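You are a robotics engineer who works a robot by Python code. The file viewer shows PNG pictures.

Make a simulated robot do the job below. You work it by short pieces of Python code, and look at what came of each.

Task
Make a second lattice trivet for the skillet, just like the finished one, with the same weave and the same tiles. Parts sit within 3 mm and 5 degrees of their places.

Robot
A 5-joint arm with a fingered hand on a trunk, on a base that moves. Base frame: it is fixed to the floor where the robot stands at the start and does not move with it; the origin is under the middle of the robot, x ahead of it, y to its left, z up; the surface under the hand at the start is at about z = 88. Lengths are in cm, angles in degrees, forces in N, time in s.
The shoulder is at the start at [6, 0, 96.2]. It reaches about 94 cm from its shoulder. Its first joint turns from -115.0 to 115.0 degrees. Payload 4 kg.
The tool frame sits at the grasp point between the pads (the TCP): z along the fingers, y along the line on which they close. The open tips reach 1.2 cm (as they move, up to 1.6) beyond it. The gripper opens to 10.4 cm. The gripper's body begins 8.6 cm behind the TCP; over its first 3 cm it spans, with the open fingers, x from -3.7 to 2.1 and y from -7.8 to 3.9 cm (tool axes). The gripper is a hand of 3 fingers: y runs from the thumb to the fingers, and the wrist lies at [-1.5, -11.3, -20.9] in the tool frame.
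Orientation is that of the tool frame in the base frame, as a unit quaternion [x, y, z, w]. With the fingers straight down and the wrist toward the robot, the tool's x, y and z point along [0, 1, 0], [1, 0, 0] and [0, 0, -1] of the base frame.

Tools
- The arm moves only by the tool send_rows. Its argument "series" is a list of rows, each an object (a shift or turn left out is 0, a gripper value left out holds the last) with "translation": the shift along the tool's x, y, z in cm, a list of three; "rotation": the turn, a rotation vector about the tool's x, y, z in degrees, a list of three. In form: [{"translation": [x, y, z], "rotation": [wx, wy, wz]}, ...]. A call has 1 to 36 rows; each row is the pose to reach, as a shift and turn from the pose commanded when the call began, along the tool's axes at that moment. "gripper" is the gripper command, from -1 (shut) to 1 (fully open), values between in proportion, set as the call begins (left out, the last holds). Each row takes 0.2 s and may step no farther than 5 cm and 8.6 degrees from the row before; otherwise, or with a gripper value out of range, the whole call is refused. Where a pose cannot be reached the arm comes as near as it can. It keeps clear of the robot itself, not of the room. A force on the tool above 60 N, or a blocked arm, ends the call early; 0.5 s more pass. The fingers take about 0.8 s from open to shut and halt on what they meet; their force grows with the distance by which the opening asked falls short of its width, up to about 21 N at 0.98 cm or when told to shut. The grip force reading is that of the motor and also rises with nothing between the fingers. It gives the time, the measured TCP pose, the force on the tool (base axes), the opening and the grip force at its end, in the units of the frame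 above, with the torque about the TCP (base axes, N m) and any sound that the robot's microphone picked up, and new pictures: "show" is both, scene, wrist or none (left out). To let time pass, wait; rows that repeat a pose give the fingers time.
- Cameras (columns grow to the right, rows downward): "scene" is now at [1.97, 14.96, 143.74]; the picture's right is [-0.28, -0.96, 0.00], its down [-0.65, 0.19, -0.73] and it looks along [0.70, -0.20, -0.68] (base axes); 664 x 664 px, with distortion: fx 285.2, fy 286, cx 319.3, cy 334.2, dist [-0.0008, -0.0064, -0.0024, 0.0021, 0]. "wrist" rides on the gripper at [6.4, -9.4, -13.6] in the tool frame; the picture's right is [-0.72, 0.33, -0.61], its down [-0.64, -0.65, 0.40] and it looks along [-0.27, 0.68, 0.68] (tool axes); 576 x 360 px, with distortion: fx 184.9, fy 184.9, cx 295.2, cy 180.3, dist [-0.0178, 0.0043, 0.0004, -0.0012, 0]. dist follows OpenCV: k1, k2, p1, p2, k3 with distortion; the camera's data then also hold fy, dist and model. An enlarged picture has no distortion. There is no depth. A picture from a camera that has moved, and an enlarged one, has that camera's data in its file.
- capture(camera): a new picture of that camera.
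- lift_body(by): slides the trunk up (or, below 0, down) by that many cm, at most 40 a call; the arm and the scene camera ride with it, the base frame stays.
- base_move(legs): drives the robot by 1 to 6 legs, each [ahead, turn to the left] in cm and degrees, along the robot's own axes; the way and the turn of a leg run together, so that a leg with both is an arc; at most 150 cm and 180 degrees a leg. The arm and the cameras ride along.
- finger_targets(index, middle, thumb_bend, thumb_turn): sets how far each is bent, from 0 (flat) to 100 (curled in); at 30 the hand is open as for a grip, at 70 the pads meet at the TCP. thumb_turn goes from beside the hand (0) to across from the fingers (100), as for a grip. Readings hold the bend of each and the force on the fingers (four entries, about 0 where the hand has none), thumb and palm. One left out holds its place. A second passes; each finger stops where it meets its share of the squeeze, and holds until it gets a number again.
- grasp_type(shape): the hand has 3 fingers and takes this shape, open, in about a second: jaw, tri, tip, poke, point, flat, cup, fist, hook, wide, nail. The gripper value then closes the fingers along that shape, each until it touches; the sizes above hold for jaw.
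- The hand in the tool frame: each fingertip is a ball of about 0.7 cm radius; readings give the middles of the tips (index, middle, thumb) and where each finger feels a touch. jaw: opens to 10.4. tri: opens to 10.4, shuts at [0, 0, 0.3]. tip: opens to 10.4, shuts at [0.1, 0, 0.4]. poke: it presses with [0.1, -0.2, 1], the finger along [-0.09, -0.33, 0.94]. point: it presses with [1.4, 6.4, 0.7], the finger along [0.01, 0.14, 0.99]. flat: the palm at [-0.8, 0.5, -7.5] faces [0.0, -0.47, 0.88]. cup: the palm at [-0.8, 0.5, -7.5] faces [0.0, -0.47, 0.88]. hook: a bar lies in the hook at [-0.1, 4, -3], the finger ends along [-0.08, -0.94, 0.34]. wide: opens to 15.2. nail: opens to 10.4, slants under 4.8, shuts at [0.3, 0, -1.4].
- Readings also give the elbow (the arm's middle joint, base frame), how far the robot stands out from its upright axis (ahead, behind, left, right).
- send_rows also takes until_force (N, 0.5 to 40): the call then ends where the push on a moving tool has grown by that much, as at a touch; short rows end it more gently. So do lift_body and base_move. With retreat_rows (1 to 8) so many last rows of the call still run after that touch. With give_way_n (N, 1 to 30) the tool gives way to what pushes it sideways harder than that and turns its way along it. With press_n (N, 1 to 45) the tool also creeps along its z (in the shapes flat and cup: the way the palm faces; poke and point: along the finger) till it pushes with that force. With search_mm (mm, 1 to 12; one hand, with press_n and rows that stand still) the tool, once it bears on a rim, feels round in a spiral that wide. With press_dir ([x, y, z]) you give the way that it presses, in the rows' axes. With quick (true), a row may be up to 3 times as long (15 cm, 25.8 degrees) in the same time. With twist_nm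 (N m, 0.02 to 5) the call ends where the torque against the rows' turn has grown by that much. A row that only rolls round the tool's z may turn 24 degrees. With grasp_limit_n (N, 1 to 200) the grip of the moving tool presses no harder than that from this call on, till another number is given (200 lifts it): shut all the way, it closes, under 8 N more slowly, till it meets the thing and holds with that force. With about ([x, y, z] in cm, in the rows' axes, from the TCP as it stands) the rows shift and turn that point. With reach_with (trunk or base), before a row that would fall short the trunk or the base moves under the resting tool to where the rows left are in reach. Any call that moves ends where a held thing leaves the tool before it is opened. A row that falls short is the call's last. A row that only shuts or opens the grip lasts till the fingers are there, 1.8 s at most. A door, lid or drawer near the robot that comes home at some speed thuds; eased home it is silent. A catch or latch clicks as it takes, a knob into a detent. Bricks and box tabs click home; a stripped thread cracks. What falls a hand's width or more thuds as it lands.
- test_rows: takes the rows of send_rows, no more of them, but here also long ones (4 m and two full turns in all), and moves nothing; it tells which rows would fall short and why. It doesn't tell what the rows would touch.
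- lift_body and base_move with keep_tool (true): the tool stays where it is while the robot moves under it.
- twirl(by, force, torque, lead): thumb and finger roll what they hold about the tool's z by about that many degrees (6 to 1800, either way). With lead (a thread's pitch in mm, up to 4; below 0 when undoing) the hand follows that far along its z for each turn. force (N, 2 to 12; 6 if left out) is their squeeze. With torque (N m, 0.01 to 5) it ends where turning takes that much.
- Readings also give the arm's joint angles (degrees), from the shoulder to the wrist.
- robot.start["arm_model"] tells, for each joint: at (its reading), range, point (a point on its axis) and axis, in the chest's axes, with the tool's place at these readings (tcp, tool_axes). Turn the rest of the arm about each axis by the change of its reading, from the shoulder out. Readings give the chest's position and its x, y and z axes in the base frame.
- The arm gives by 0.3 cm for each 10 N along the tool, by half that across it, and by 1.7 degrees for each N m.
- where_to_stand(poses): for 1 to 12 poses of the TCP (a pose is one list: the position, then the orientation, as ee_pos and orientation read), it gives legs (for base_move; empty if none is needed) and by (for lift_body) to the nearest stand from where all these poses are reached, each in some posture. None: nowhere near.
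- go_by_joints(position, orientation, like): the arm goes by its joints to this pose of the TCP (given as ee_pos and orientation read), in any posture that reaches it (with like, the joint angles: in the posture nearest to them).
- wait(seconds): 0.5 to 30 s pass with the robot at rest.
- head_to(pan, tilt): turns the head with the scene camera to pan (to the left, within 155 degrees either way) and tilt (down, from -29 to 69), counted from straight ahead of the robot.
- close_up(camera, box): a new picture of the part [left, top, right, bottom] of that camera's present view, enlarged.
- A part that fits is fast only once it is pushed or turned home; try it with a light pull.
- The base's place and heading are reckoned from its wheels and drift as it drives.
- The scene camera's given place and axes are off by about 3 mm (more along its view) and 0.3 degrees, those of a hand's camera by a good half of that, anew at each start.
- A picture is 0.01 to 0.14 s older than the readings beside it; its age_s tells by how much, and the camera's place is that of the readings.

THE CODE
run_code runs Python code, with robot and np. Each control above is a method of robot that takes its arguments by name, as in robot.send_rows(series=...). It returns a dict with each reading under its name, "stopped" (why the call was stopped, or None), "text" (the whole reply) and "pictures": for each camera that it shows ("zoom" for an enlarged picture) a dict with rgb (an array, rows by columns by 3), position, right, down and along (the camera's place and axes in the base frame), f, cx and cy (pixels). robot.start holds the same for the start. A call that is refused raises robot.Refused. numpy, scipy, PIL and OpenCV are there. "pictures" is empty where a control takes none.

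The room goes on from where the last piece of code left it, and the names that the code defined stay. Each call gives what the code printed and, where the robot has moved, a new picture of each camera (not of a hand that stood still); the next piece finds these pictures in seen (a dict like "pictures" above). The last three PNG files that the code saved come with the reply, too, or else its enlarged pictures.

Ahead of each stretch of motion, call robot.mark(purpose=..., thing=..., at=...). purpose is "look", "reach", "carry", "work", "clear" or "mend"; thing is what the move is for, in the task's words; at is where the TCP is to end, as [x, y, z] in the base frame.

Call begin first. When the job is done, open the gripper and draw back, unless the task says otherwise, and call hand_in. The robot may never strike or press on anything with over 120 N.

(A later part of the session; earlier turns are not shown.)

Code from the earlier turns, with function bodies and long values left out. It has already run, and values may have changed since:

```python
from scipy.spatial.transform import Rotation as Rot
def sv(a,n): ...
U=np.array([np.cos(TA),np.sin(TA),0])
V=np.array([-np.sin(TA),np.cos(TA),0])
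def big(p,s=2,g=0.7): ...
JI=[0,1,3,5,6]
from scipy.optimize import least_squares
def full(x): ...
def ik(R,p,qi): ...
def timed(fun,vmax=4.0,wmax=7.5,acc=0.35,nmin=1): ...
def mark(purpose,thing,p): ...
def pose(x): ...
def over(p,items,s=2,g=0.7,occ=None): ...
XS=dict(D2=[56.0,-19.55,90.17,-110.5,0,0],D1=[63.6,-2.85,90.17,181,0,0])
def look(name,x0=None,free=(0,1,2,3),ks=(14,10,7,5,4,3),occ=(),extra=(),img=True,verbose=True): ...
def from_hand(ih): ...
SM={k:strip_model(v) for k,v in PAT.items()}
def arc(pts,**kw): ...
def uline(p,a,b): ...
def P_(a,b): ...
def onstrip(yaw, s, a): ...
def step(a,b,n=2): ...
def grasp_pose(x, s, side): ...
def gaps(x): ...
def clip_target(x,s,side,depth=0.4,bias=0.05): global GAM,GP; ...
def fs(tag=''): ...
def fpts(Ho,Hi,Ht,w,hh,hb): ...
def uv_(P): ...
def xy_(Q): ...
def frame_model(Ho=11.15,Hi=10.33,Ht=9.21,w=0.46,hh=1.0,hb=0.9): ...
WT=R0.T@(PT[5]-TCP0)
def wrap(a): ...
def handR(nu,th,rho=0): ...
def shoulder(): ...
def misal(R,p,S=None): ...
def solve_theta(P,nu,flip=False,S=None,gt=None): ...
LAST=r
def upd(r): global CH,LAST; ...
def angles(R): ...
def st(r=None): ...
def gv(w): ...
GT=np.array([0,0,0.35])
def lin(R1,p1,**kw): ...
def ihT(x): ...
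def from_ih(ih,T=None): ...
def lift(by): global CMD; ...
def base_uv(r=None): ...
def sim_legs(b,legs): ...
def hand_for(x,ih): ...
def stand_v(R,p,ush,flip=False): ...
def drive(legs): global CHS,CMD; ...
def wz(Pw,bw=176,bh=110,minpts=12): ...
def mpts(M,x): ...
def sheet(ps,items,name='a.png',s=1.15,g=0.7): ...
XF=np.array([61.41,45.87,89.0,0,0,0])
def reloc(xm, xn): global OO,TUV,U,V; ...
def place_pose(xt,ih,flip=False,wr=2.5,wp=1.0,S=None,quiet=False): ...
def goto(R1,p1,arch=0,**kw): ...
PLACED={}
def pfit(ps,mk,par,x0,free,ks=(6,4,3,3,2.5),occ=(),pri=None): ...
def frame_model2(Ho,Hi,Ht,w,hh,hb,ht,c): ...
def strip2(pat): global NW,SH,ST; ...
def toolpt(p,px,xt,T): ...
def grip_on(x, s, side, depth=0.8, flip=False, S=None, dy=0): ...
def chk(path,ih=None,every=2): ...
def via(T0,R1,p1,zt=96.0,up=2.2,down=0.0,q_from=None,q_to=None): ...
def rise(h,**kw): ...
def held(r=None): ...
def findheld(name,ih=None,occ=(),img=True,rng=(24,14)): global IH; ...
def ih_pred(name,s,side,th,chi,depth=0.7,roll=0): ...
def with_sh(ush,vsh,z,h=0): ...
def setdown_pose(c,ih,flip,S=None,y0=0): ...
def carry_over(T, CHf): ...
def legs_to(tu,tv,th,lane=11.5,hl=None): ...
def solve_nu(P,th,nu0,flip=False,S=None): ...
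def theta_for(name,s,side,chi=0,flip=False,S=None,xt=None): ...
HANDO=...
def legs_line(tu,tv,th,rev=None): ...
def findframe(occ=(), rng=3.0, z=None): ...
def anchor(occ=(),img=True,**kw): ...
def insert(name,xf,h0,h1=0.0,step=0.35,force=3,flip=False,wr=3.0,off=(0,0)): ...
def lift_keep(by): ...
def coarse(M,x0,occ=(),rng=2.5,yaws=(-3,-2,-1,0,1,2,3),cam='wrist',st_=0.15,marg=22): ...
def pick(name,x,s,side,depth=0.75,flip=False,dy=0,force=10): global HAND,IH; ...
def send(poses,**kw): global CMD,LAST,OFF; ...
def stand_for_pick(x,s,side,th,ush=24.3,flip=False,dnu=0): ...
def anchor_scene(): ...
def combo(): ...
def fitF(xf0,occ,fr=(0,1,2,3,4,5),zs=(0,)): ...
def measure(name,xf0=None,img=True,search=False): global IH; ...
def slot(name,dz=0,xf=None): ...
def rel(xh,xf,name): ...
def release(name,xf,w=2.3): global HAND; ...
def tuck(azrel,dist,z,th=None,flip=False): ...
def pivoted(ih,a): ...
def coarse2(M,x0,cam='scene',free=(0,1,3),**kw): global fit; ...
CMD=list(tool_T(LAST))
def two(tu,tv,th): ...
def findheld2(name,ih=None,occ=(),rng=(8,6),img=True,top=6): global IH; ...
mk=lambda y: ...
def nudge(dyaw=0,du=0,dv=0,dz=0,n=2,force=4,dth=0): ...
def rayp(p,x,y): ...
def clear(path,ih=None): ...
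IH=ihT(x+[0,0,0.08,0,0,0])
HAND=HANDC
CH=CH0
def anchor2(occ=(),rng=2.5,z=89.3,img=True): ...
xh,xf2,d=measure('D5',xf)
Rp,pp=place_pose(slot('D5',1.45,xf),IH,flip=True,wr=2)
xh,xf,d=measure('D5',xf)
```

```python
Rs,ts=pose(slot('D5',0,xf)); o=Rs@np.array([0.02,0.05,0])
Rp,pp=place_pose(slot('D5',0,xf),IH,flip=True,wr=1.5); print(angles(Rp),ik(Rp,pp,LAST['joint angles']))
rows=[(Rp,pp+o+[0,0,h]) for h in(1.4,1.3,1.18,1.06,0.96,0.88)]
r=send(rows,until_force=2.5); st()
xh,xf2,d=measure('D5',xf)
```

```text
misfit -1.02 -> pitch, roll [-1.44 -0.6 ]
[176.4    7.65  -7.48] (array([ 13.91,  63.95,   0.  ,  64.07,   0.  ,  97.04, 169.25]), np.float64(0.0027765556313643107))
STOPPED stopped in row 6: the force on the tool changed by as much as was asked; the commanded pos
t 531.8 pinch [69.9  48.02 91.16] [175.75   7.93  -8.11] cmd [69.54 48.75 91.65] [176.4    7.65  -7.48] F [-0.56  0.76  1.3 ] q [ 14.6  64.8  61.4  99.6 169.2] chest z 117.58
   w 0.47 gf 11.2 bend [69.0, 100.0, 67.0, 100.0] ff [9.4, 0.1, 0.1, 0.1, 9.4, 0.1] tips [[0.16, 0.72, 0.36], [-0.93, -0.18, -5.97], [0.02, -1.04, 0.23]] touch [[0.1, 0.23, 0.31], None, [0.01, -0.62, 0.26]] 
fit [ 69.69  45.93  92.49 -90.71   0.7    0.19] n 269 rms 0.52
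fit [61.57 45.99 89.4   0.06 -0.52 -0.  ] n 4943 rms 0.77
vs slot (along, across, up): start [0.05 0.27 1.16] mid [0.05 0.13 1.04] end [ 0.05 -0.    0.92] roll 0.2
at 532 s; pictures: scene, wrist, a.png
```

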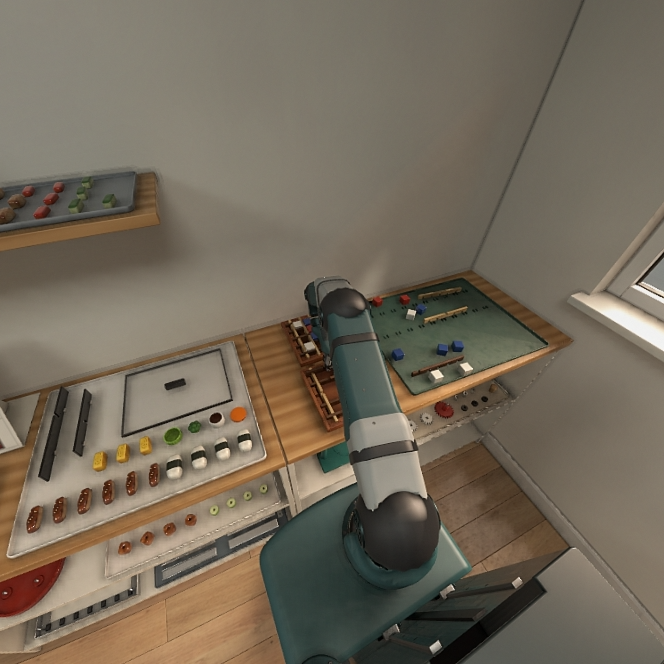

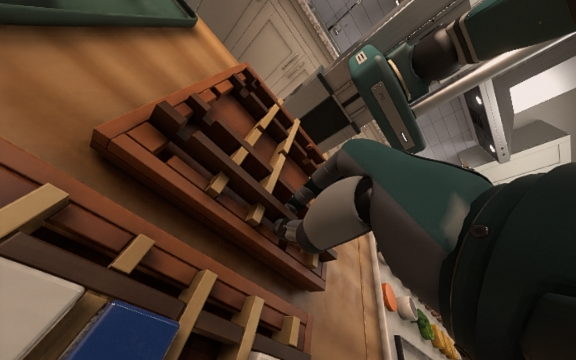

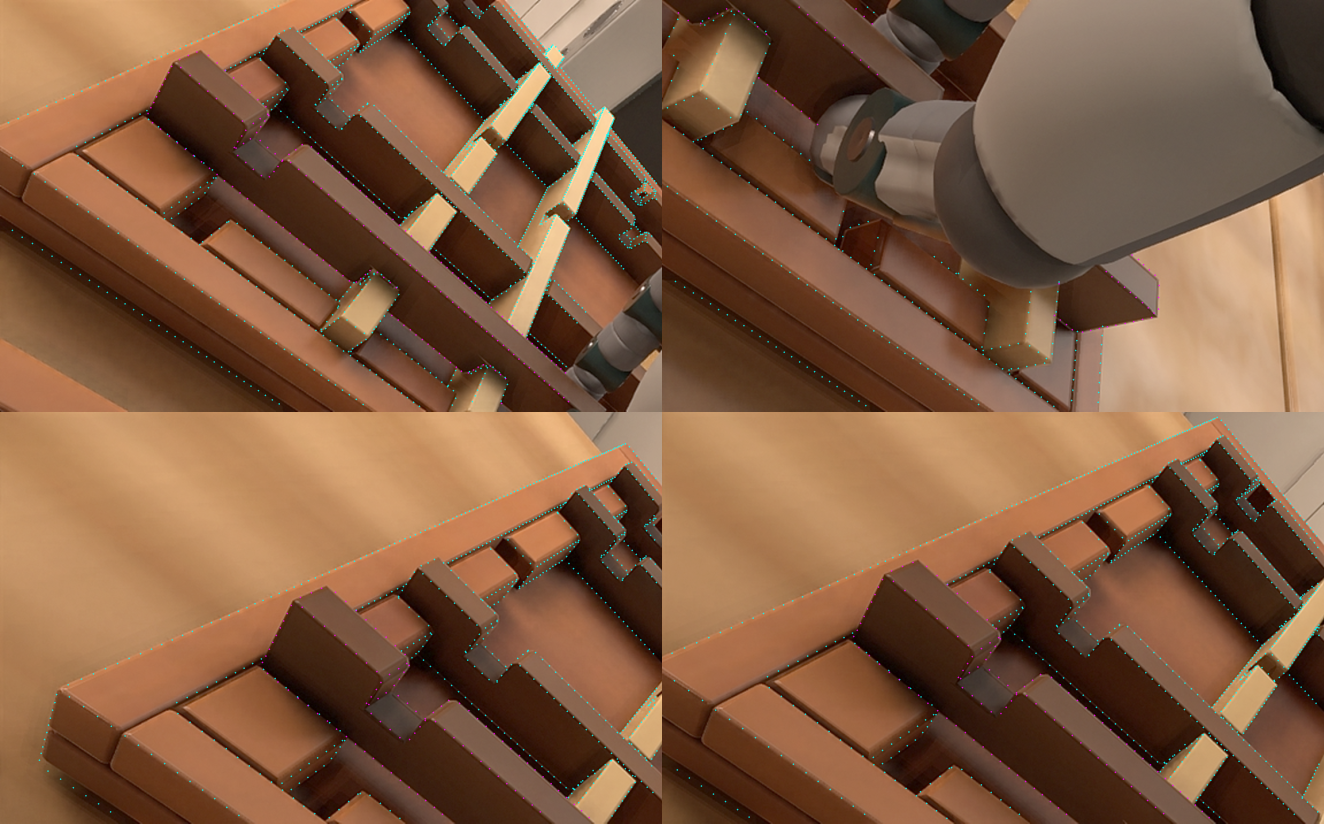

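```python
Ra,pa_=CMD; G=pa_+Ra@GT; rows=[]
for f in(0.5,1.0):
    R2=Rot.from_euler('z',0.6*f,degrees=True).as_matrix()@Ra; rows.append((R2,G-0.16*f*U+0.02*f*V-R2@GT))
r=send(rows); st()
xh,xf2,d=measure('D5',xf2)
```

```text
t 532.6 pinch [69.63 48.13 91.2 ] [176.26   8.06  -8.01] cmd [69.38 48.77 91.65] [177.     7.65  -7.48] F [-0.48 -0.47 -1.  ] q [ 14.5  64.3  62.4  98.9 168.7] chest z 117.58
   w 0.47 gf 10.9 bend [69.0, 100.0, 67.0, 100.0] ff [9.3, 0.1, 0.0, 0.0, 9.3, 0.1] tips [[0.16, 0.72, 0.36], [-0.93, -0.18, -5.97], [0.02, -1.04, 0.23]] touch [[0.12, 0.32, 0.32], None, [0.14, -0.6, 0.33]] 
fit [ 69.54  45.97  92.57 -90.58  -1.31  -0.23] n 273 rms 0.63
fit [61.64 45.88 89.5   0.24 -0.35 -0.38] n 4189 rms 0.76
vs slot (along, across, up): start [-0.01  0.04  0.89] mid [-0.01 -0.1   1.05] end [-0.02 -0.23  1.21] roll -0.2
at 533 s; pictures: scene, wrist, a.png
```

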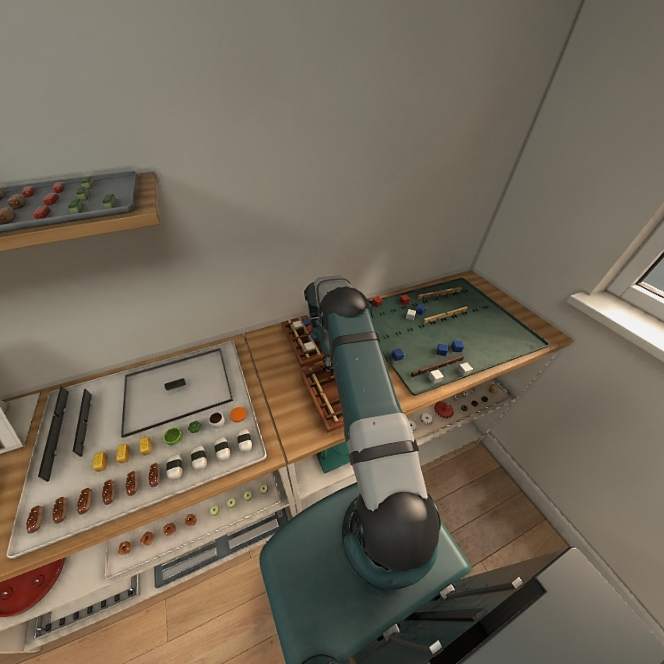

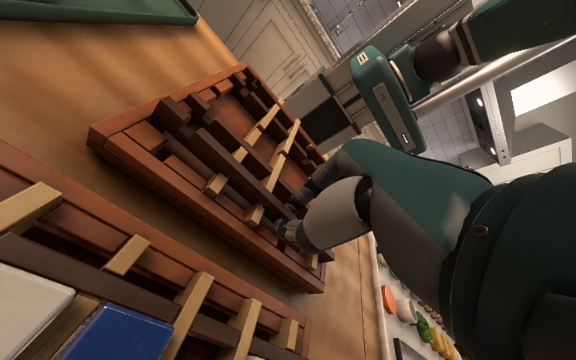

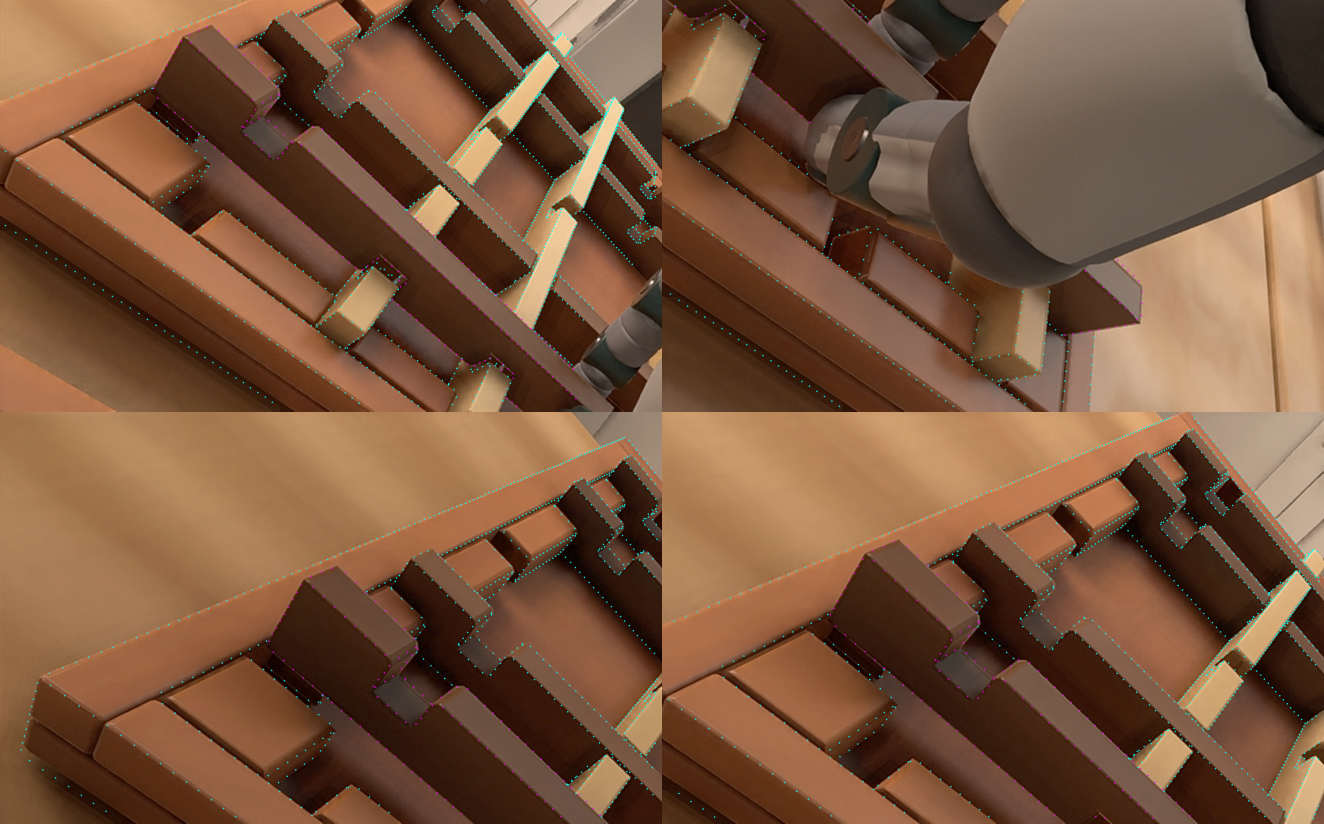

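```python
Ra,pa_=CMD; G=pa_+Ra@GT
R2=Rot.from_euler('z',0.7,degrees=True).as_matrix()@Ra
r=send([(R2,G+0.06*U-R2@GT)]); st()
xh,xf2,d=measure('D5',xf2)
```

```text
t 533.1 pinch [69.68 48.15 91.19] [176.26   8.06  -8.01] cmd [69.44 48.77 91.65] [177.7    7.65  -7.48] F [-0.54 -0.6  -0.1 ] q [ 14.4  64.4  62.3  99.  168.8] chest z 117.58
   w 0.47 gf 11.3 bend [69.0, 100.0, 67.0, 100.0] ff [9.4, 0.0, 0.0, 0.0, 9.4, 0.0] tips [[0.16, 0.72, 0.36], [-0.93, -0.18, -5.97], [0.02, -1.04, 0.23]] touch [[0.15, 0.2, 0.4], None, [0.1, -0.54, 0.38]] 
fit [ 69.67  45.99  92.59 -89.46  -1.37  -0.54] n 273 rms 0.62
fit [61.73 45.72 89.53  1.01 -0.56 -0.47] n 4255 rms 0.80
vs slot (along, across, up): start [-0.08  0.02  0.84] mid [-0.08 -0.06  1.  ] end [-0.08 -0.14  1.15] roll -0.5
at 533 s; pictures: scene, wrist, a.png
```

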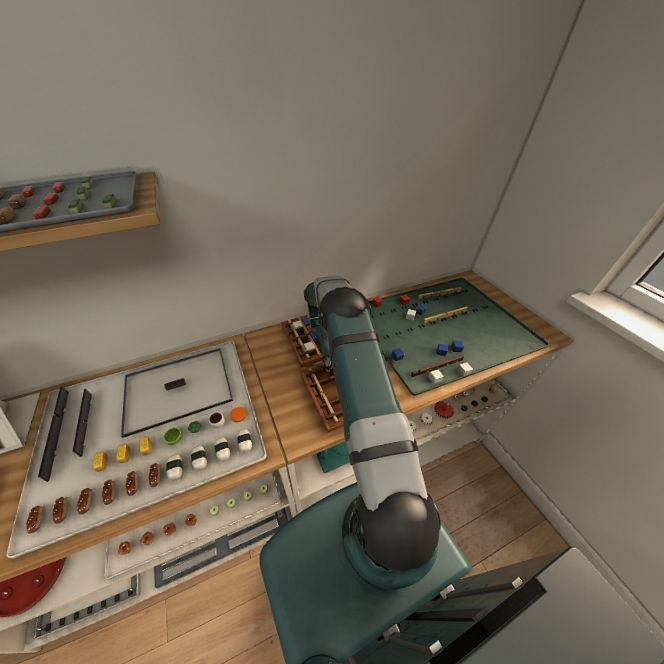

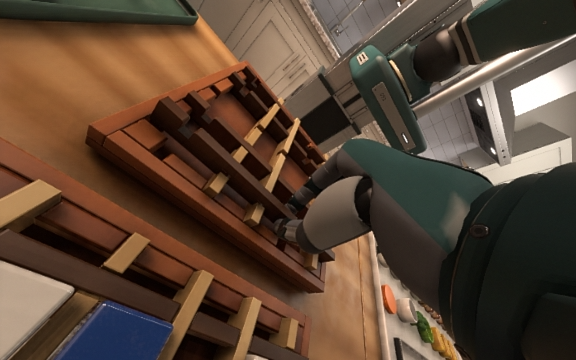

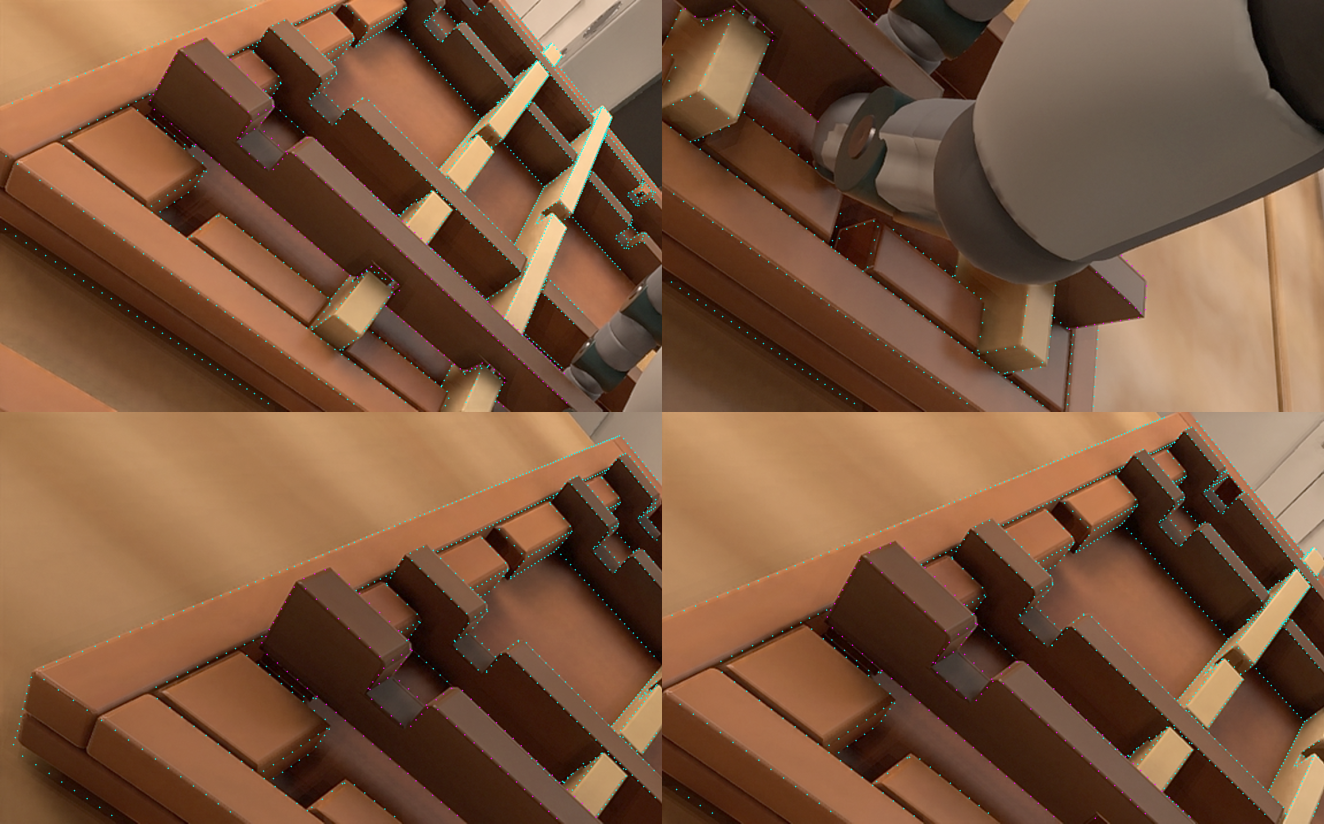

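```python
Ra,pa_=CMD; G=pa_+Ra@GT
R2=Rot.from_euler('z',-1.0,degrees=True).as_matrix()@Ra
rows=[(R2,G+0.035*U+[0,0,dz]-R2@GT) for dz in(0,-0.08,-0.16,-0.22)]
r=send(rows,until_force=3); st()
xh,xf2,d=measure('D5',xf2)
```

```text
t 534.0 pinch [69.7  48.13 91.04] [176.17   8.06  -8.02] cmd [69.47 48.77 91.43] [176.7    7.65  -7.48] F [0.13 0.88 0.7 ] q [ 14.6  64.7  61.9  99.1 168.7] chest z 117.58
   w 0.47 gf 10.1 bend [69.0, 100.0, 67.0, 100.0] ff [9.6, 0.1, 0.0, 0.1, 10.4, 0.0] tips [[0.16, 0.72, 0.36], [-0.93, -0.18, -5.97], [0.02, -1.04, 0.23]] touch [[0.1, 0.24, 0.45], None, [0.07, -0.61, 0.27]] 
fit [ 69.65  45.97  92.35 -90.13  -1.04  -0.22] n 259 rms 0.58
fit [61.65 45.96 89.43  0.05 -0.5  -0.51] n 4842 rms 0.74
vs slot (along, across, up): start [0.04 0.03 0.77] mid [0.04 0.   0.86] end [ 0.04 -0.02  0.95] roll -0.2
at 534 s; pictures: scene, wrist, a.png
```

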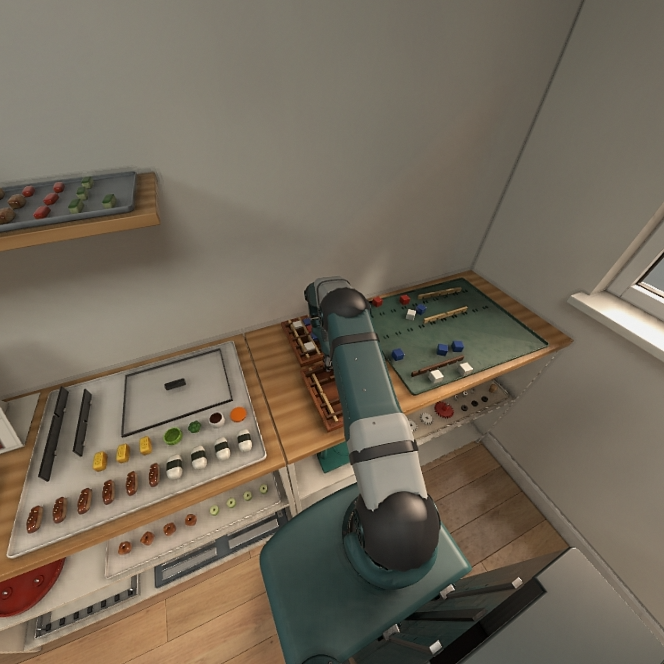

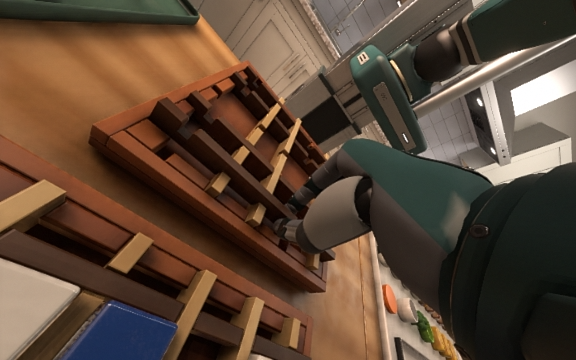

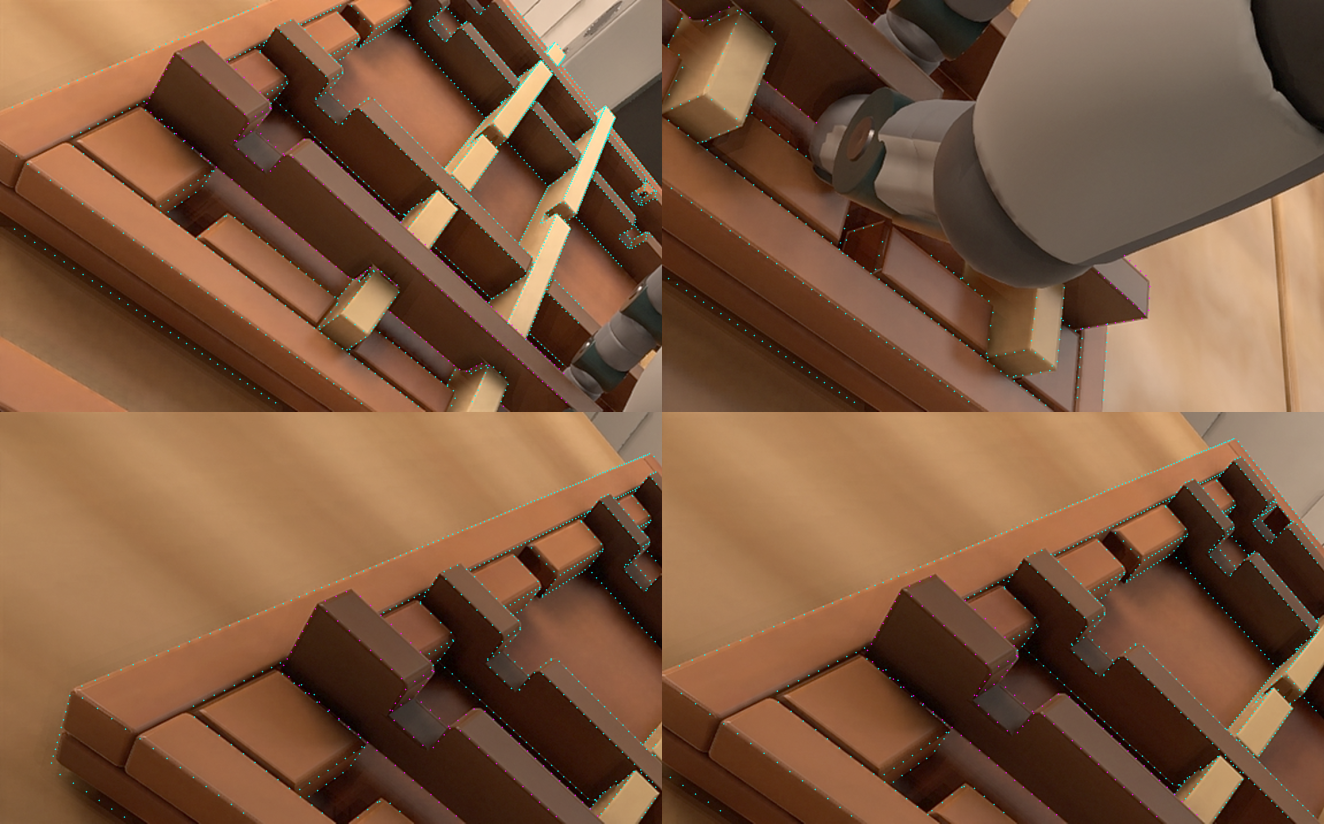

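```python
def release2(name,xf,w=1.7,dz=0.0,dy=0.0):
    global HAND
    mark('clear',('dark' if name[0]=='D' else 'light')+' strip',CMD[1]+[0,0,6])
    Tn=(CMD[0],CMD[1]+[0,0,dz]+CMD[0][:,1]*dy)
    r=send([CMD,Tn,Tn],gripper=gv(w)); st(); HAND=HANDO
    M=combo()
    xd,pa,pb=look(name,slot(name,0,xf),free=(0,1,2,3,4,5),img=False,occ=[(M,xf)])
    xf,pz=fitF(xf,[(SM[name],xd)]); d=rel(xd,xf,name)
    sheet([pa,pb],[(M,xf),(SM[name],xd)]); return xf,d
xf,d=release2('D5',xf2,w=1.6,dz=0.1)
```

```text
t 535.7 pinch [69.5  48.21 91.12] [176.18   8.12  -8.11] cmd [69.47 48.77 91.53] [176.7    7.65  -7.48] F [-4.37 -0.48  3.4 ] q [ 14.5  64.5  62.3  99.  168.8] chest z 117.58
   w 1.61 gf 0.0 bend [67.0, 100.0, 63.0, 100.0] ff [0.0, 0.0, 0.1, 0.0, 6.0, 0.0] tips [[0.04, 1.25, 0.25], [-0.93, -0.18, -5.97], [-0.01, -1.28, 0.22]] touch [None, None, [0.37, -1.71, 0.86]] 
fit [ 69.64  45.87  91.91 -89.68   1.8    6.19] n 198 rms 0.61
fit [61.8  45.89 89.43  0.07 -0.53 -0.4 ] n 4289 rms 0.78
vs slot (along, across, up): start [-0.   -0.03  0.82] mid [-0.01  0.01  0.44] end [-0.02  0.05  0.07] roll 6.2
at 536 s; pictures: scene, wrist, a.png
```

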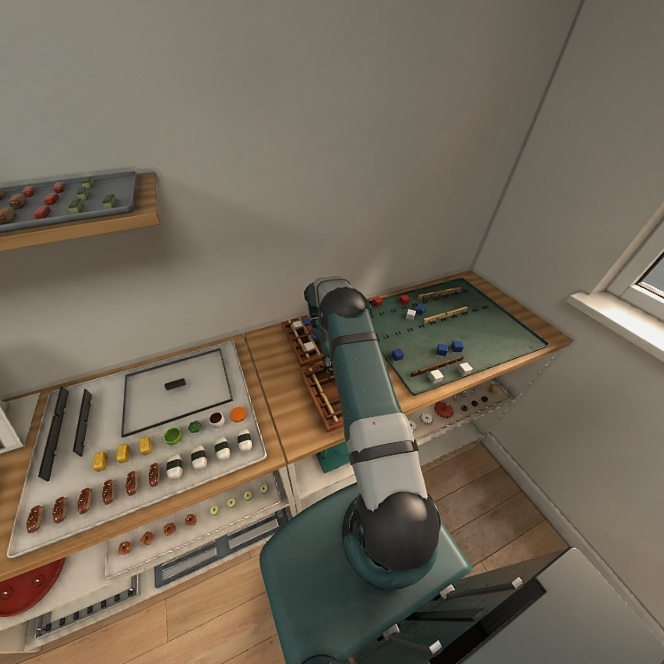

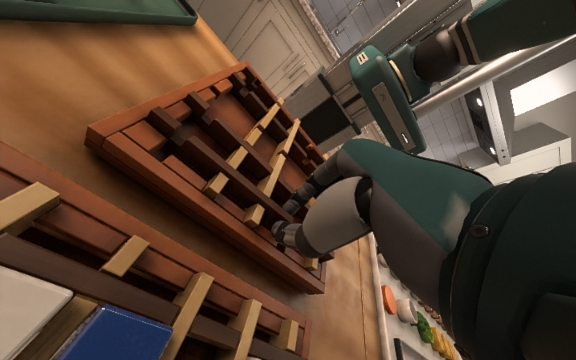

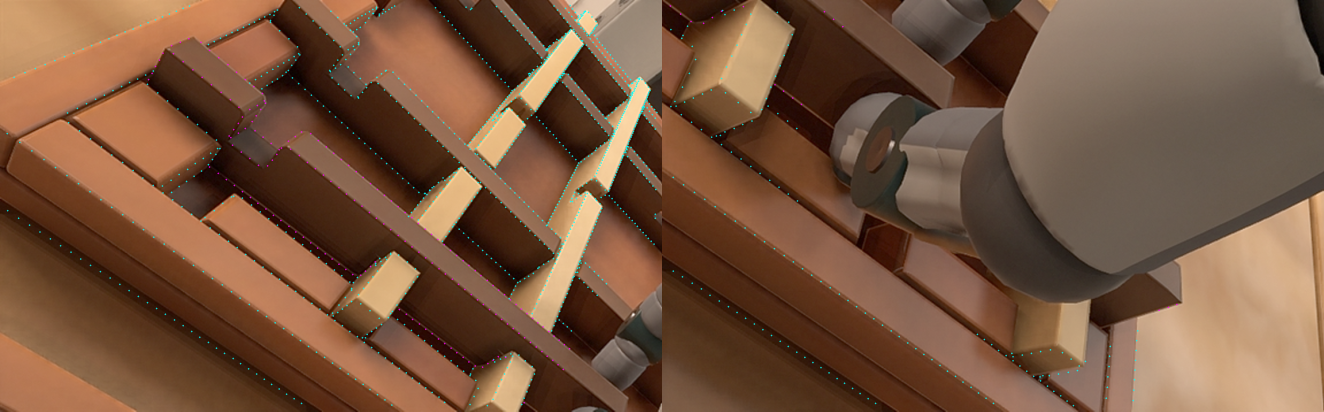

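```python
r=send([(CMD[0],CMD[1]-0.1*U+[0,0,0.4])]+[(CMD[0],CMD[1]-0.1*U+[0,0,h]) for h in(1.3,2.5,3.2)]); st()
M=combo(); xf,pz=fitF(xf,[(SM['D5'],slot('D5',0,xf))])
for h in(0,):
    xd,pa,pb=look('D5',slot('D5',h,xf),free=(0,1,2,3,4,5),img=False,occ=[(M,xf)],ks=(6,5,4,4,3,3)); d=rel(xd,xf,'D5')
sheet([pa,pb],[(M,xf),(SM['D5'],slot('D5',0,xf))])
sv(big(pb,2,0.5),'b.png')
```

```text
t 537.0 pinch [69.7  48.28 94.28] [176.26   8.06  -8.01] cmd [69.37 48.77 94.73] [176.7    7.65  -7.48] F [-0.13  0.06  0.2 ] q [ 14.4  61.   63.4 101.2 168.8] chest z 117.58
   w 1.54 gf 0.0 bend [63.0, 95.0, 63.0, 100.0] ff [0.0, 0.1, 0.0, 0.0, 0.0, 0.1] tips [[-0.01, 1.55, 0.35], [-0.76, -0.38, -4.99], [-0.08, -1.66, 0.26]] touch None 
fit [61.78 45.83 89.53 -0.1  -0.47 -0.43] n 5979 rms 0.84
fit [ 69.7   45.85  91.54 -90.18  -0.43   2.52] n 274 rms 0.58
vs slot (along, across, up): start [-0.02 -0.   -0.03] mid [-0.02 -0.01 -0.03] end [-0.02 -0.03 -0.03] roll 2.5
at 537 s; pictures: scene, wrist, a.png, b.png
```

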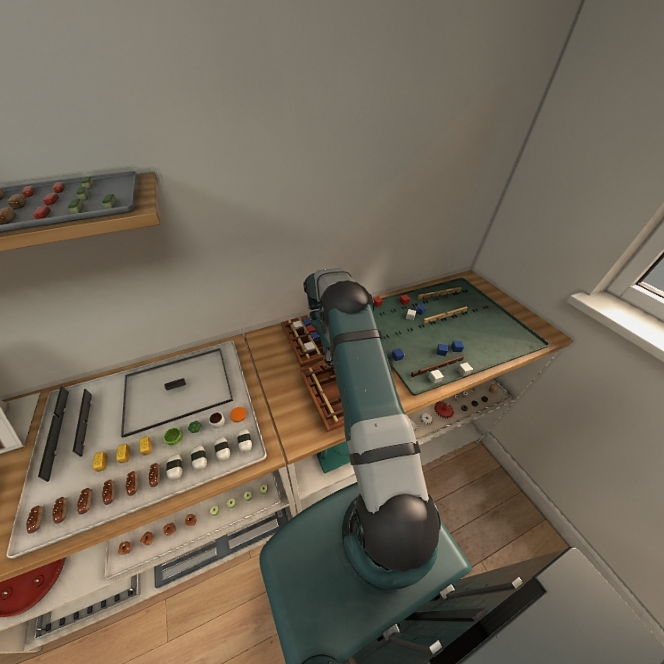

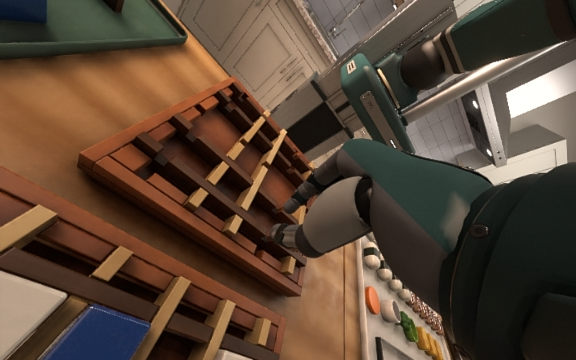

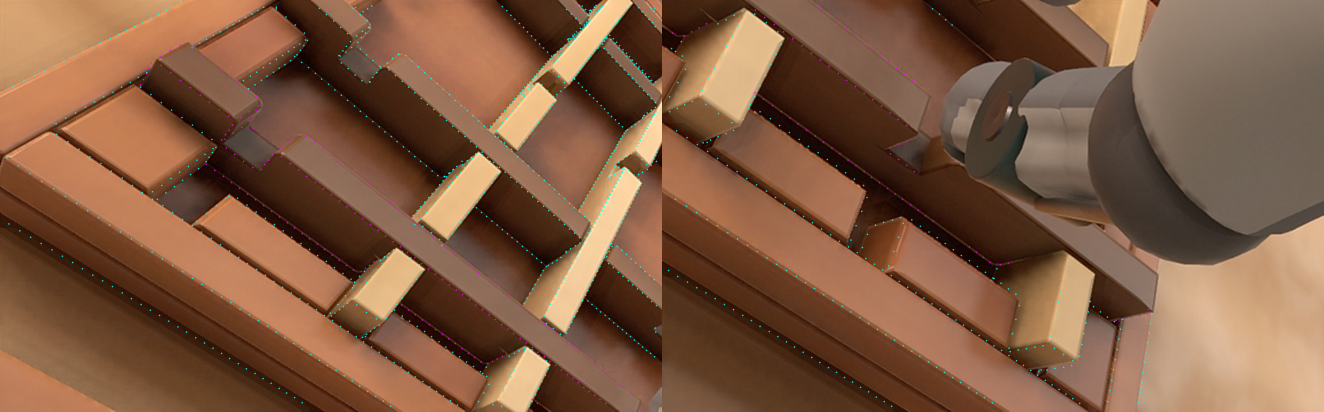

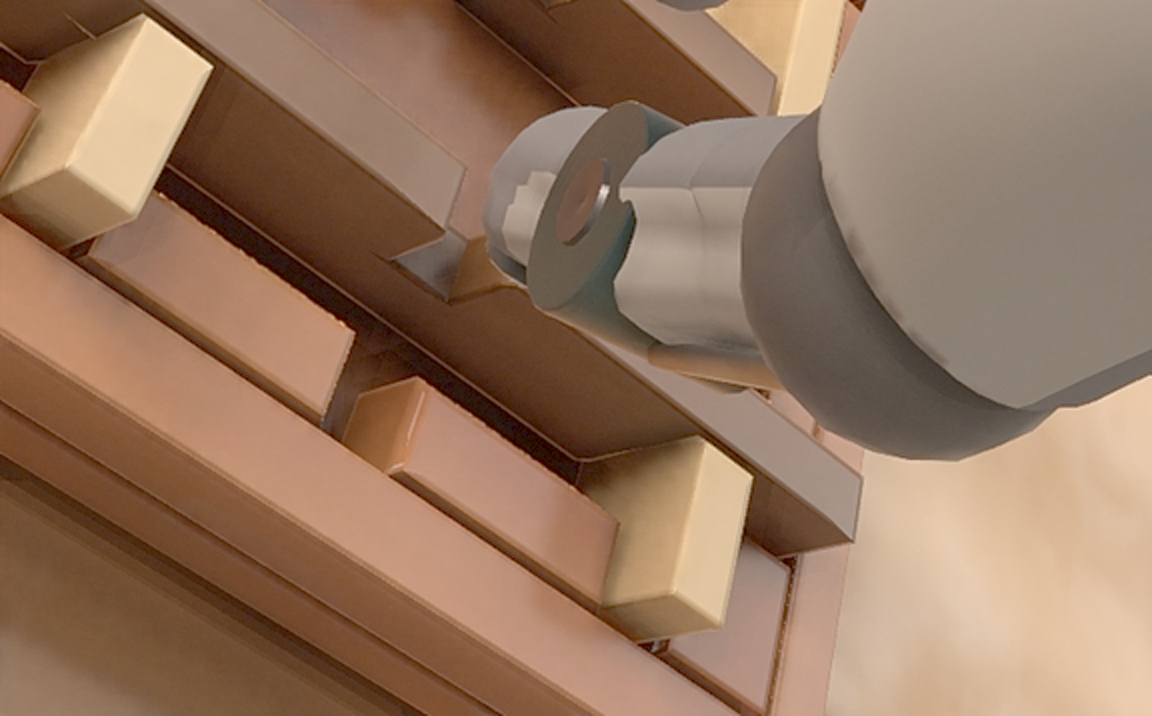

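```python
PLACED['D5']=1; reloc(xf,XF); XF[2]=xf[2]; print(base_uv())
XS['L2']=np.array([76.6,-6.0,90.4,88.3-180,0,0]); x=XS['L2']
for th in(30,32,34):
    for u in(12,13): print(th,u,stand_for_pick(x,-1.4,1,th,u))
    ih=ih_pred('L2',-1.4,1,th,0,0.65); Rh,ph=hand_for(slot('L2'),ih); v=stand_v(Rh,ph,24.2); w=uv_(ph+Rh@WT); print('   place',round(v,1),np.hypot(w[0]-24.2,w[1]-v).round(1),angles(Rh))
CH0=CH; CH=with_sh(12.5,45.5,117.5,-90); th,R,p=grip_on(x,-1.4,1,0.65); print(th,ik(R,p,full([-53,70,50,10,-45])),ik(R,p+[0,0,6],full([-53,70,50,10,-45]))); CH=CH0
```

```text
[16.05 59.55  1.77]
30 12 (np.float64(43.0), np.float64(65.6))
30 13 (np.float64(42.3), np.float64(64.4))
   place -1.4 47.9 [90. 30. -0.]
32 12 (np.float64(45.9), np.float64(67.0))
32 13 (np.float64(45.1), np.float64(65.7))
   place 1.8 44.9 [90. 32. -0.]
34 12 (np.float64(48.7), np.float64(68.3))
34 13 (np.float64(47.9), np.float64(67.0))
   place 4.6 42.2 [90. 34. -0.]
32.01345757016632 (array([-53.17,  74.53,   0.  ,  45.24,   0.  ,  12.86, -46.09]), np.float64(0.0005769497736376788)) (array([-53.17,  67.88,   0.  ,  48.19,   0.  ,  16.55, -46.09]), np.float64(0.0005769497736382429))
at 537 s; pictures: none, as the robot has not moved
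```

```python
b=base_uv(); mk=lambda y:[[y[0],-90-b[2]],[y[1],0]]
s_=least_squares(lambda y:sim_legs(b,mk(y))[-1,:2]-[12.4,52.0],[-6,10]); Lg=np.round(mk(s_.x),2).tolist(); print(Lg)
mark('reach','light strip',xy_([76.6,-4.6,89.6]))
drive(Lg); st()
```

```text
[[-5.67, -91.77], [11.09, 0.0]]
drive None 542.6 [27.46, 46.45, -109.6] [ 12.11  52.32 -91.52] 
t 542.6 pinch [-2.22 -0.33 94.33] [82.59  7.7  -8.11] cmd [-1.65  0.08 94.72] [83.51  7.65 -7.48] F [-0.13  0.06  0.2 ] q [ 14.5  61.2  63.2 101.4 169.3] chest z 117.57
   w 1.53 gf 0.0 bend [63.0, 93.0, 63.0, 100.0] ff [0.1, 0.1, 0.0, 0.0, 0.0, 0.0] tips [[-0.01, 1.55, 0.35], [-0.85, -0.39, -4.72], [-0.08, -1.66, 0.26]] touch None
at 543 s; pictures: scene, wrist
```

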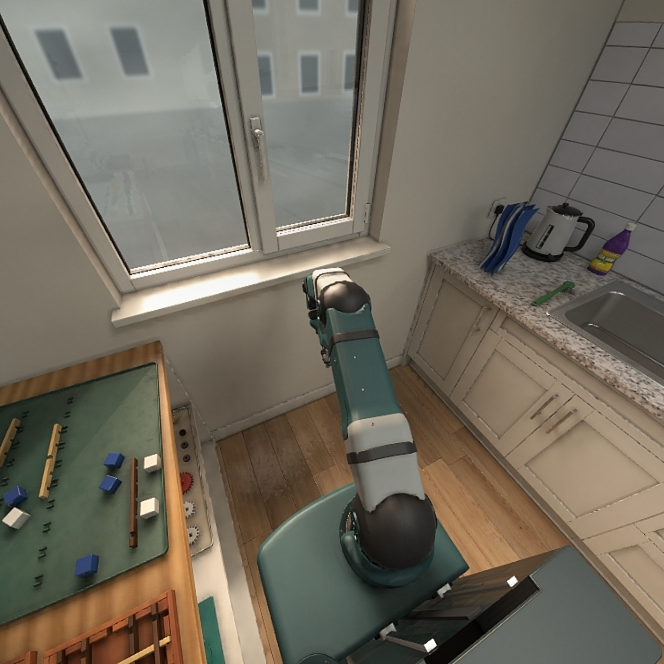

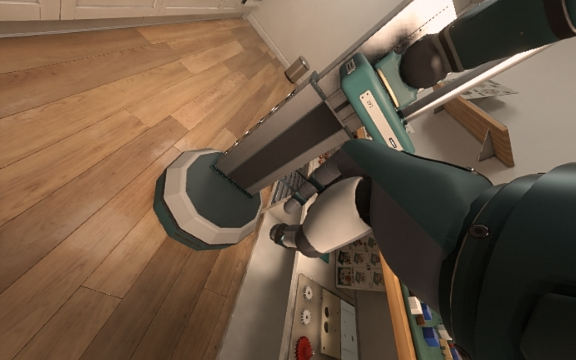

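```python
x,p=coarse2(SM['L2'],XS['L2']*[1,1,0,1,1,1]+[0,0,90.4,0,0,0],rng=3.0,st_=0.2,marg=12,yaws=(-3,-1.5,0,1.5,3)); sv(over(p,[(SM['L2'],x)]),'a.png')
th,Rg,pg=grip_on(x,-1.4,1,0.65); print(th)
qg,e=ik(Rg,pg+[0,0,3.2],full([-53,70,50,10,-45]))
path=timed(via(CMD,Rg,pg+[0,0,3.2],zt=100,up=0,down=1.5,q_to=qg),vmax=4.5,wmax=8.3); chk(path,every=3)
```

```text
coarse 0.0354 -0.6 -1.0 -1.5
fit [ 76.05  -7.03  90.4  -92.75   0.     0.  ] n 392 rms 0.70
31.976519755156442
0 [-1.6 -0.1 95.8] [84.  8. -7.] low 94.5(1) [ 14.  59.  66. 100. 169.] e0.01 
3 [ 2.6 -3.9 98.9] [100.  16.   1.] low 97.7(0) [  9.  55.  64.  99. 154.] e0.01 
6 [ 8.7 -8.  99.8] [120.  22.  13.] low 98.3(0) [  3.  55.  62.  94. 136.] e0.00 
9 [ 15.2 -11.  100. ] [142.  22.  24.] low 98.1(0) [ -2.  55.  59.  89. 117.] e0.00 
12 [ 21.9 -13.1 100. ] [167.  18.  33.] low 97.8(0) [-8. 56. 57. 82. 99.] e0.00 
15 [ 28.7 -14.2 100. ] [-165.    9.   38.] low 97.7(0) [-14.  57.  55.  76.  81.] e0.00 
18 [ 35.4 -14.6 100. ] [-136.   -0.   37.] low 97.7(0) [-19.  58.  53.  69.  64.] e0.00 
21 [ 41.9 -14.3 100. ] [-109.   -7.   31.] low 97.9(0) [-25.  59.  51.  63.  46.] e0.00 
24 [ 48.4 -13.6 100. ] [-85.  -8.  23.] low 98.1(0) [-30.  60.  49.  56.  28.] e0.00 
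27 [ 55.  -12.5 100. ] [-64.  -4.  14.] low 98.4(0) [-36.  62.  47.  48.  10.] e0.00 
30 [ 61.7 -10.9 100. ] [-43.   4.   6.] low 98.6(0) [-42.  63.  45.  41.  -8.] e0.00 
33 [68.7 -8.7 99.3] [-23.  16.   1.] low 98.2(0) [-48.  66.  44.  32. -27.] e0.00 
36 [75.5 -5.7 96.2] [-4. 31. -0.] low 95.1(0) [-53.  71.  42.  21. -45.] e0.00 
38 [76.1 -5.4 93.2] [-3. 32.  0.] low 92.2(0) [-54.  74.  40.  18. -46.] e0.00 
rows 39 worst ik 0.01
at 543 s; pictures: a.png
```

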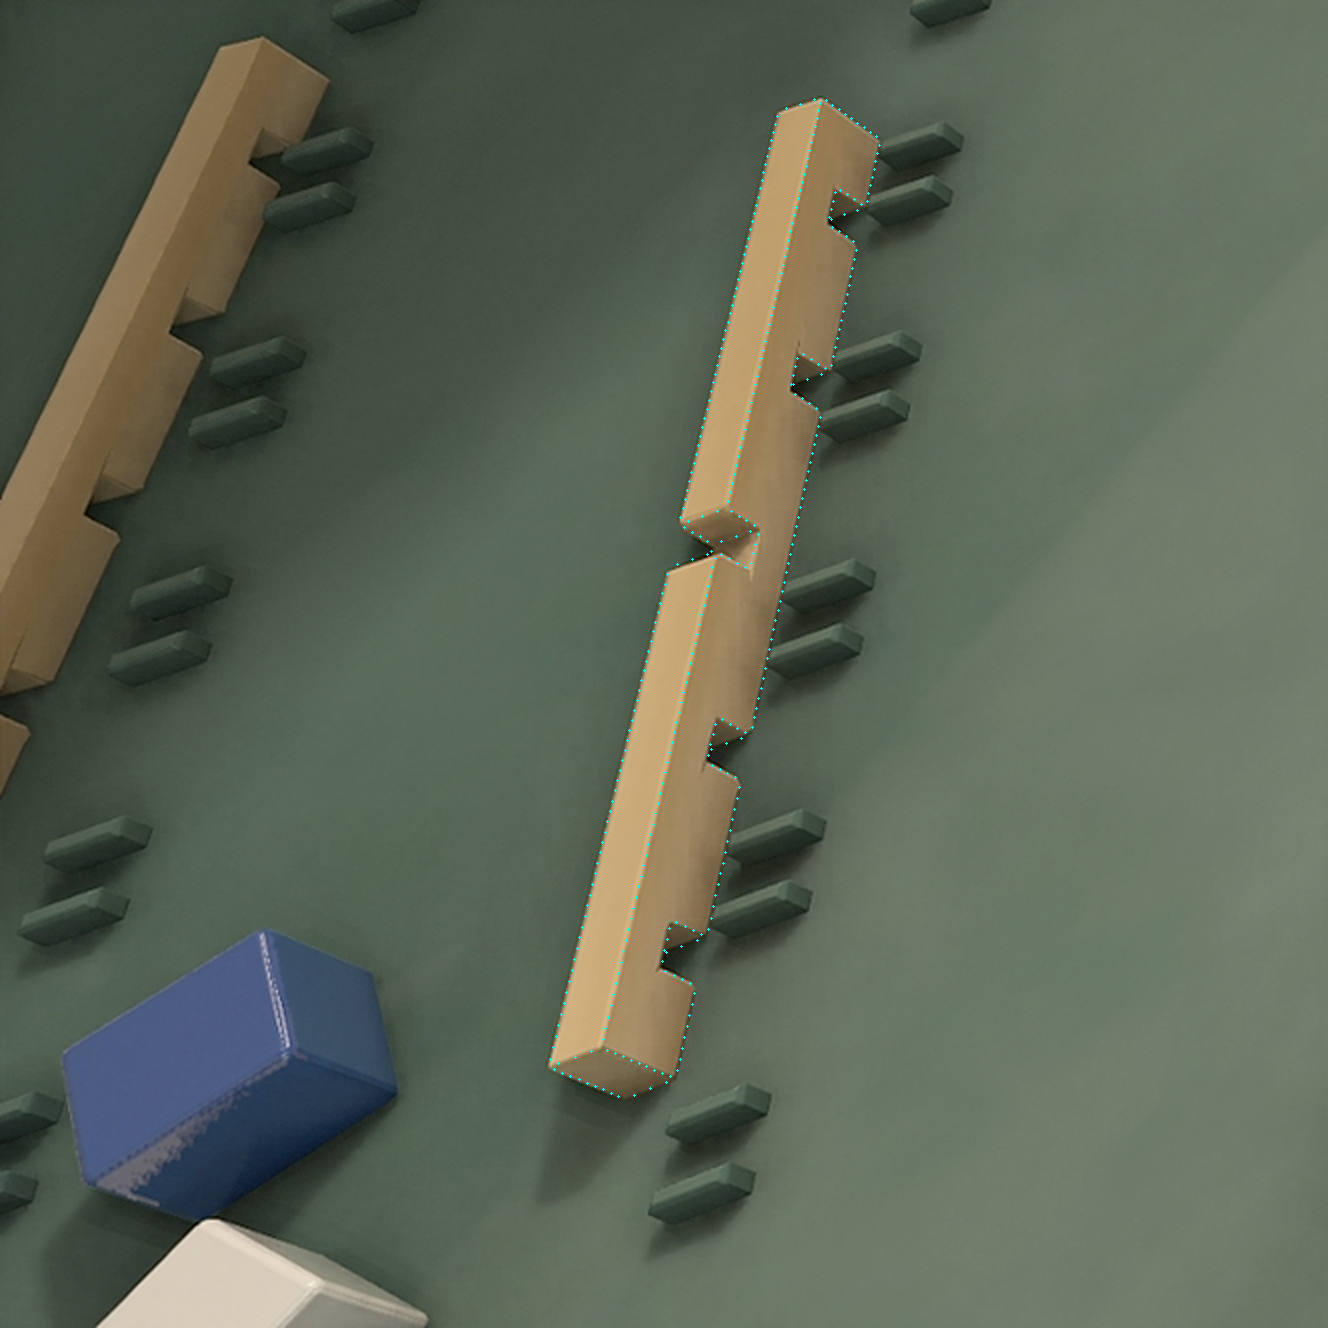

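```python
Ro,t=pose(x)
def bp(p,px,py,z):
    o,d=rayp(p,px,py); return o+d*(z-o[2])/d[2]
for a,b_ in(((840,358),(905,336)),((828,418),(895,396)),((790,590),(858,564)),((776,654),(845,628)),((736,843),(808,816)),((722,914),(795,887))):
    print([(Ro.T@(xy_(bp(p,c[0]/2,c[1]/2,89.0))-t)).round(2)[:2].tolist() for c in(a,b_)])
```

```text
[[4.24, -0.95], [4.24, -2.12]]
[[2.84, -0.97], [2.82, -2.17]]
[[-0.98, -0.96], [-0.93, -2.12]]
[[-2.34, -0.95], [-2.31, -2.12]]
[[-6.18, -0.97], [-6.17, -2.14]]
[[-7.57, -0.99], [-7.57, -2.17]]
at 543 s; pictures: none, as the robot has not moved
```

```python
XS['L2']=x
th,Rg,pg=grip_on(x,1.35,1,0.65); print(th)
qg,e=ik(Rg,pg+[0,0,3.4],full([-53,70,50,10,-45])); print(qg[JI],e)
path=timed(via(CMD,Rg,pg+[0,0,3.4],zt=100,up=0,down=1.5,q_to=qg),vmax=4.5,wmax=8.5); print(len(path))
mark('reach','light strip',pg)
r=send(path,gripper=gv(2.3)); st()
x,p=coarse(SM['L2'],XS['L2'],rng=1.3,st_=0.15,marg=10,yaws=(-2,-1,0,1,2))
x,pa,pb=look('L2',x,free=(0,1,2,3),img=False,ks=(10,8,7,5,4,3)); sheet([pa,pb],[(SM['L2'],x)])
```

```text
33.941709986033544
[-52.24  79.83  29.58  22.09 -48.2 ] 0.0005993834662142109
38
t 551.1 pinch [75.24 -9.97 92.78] [-4.07 33.43  0.05] cmd [75.98 -8.38 93.15] [-2.75 33.94  0.  ] F [ 1.08  0.25 -0.4 ] q [-51.2  83.9  21.9  26.  -47.8] chest z 117.57
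   w 2.3 gf 0.1 bend [61.0, 93.0, 61.0, 100.0] ff [0.0, 0.1, 0.1, 0.0, 0.0, 0.0] tips [[-0.05, 1.79, 0.43], [-0.85, -0.39, -4.72], [0.03, -1.96, 0.3]] touch None 
coarse 0.0274 0.5 1.25 2
fit [ 76.43  -5.68  90.61 -91.01   0.     0.  ] n 261 rms 0.62
fit [ 76.35  -5.61  90.71 -90.91   0.     0.  ] n 314 rms 0.94
at 551 s; pictures: scene, wrist, a.png
```

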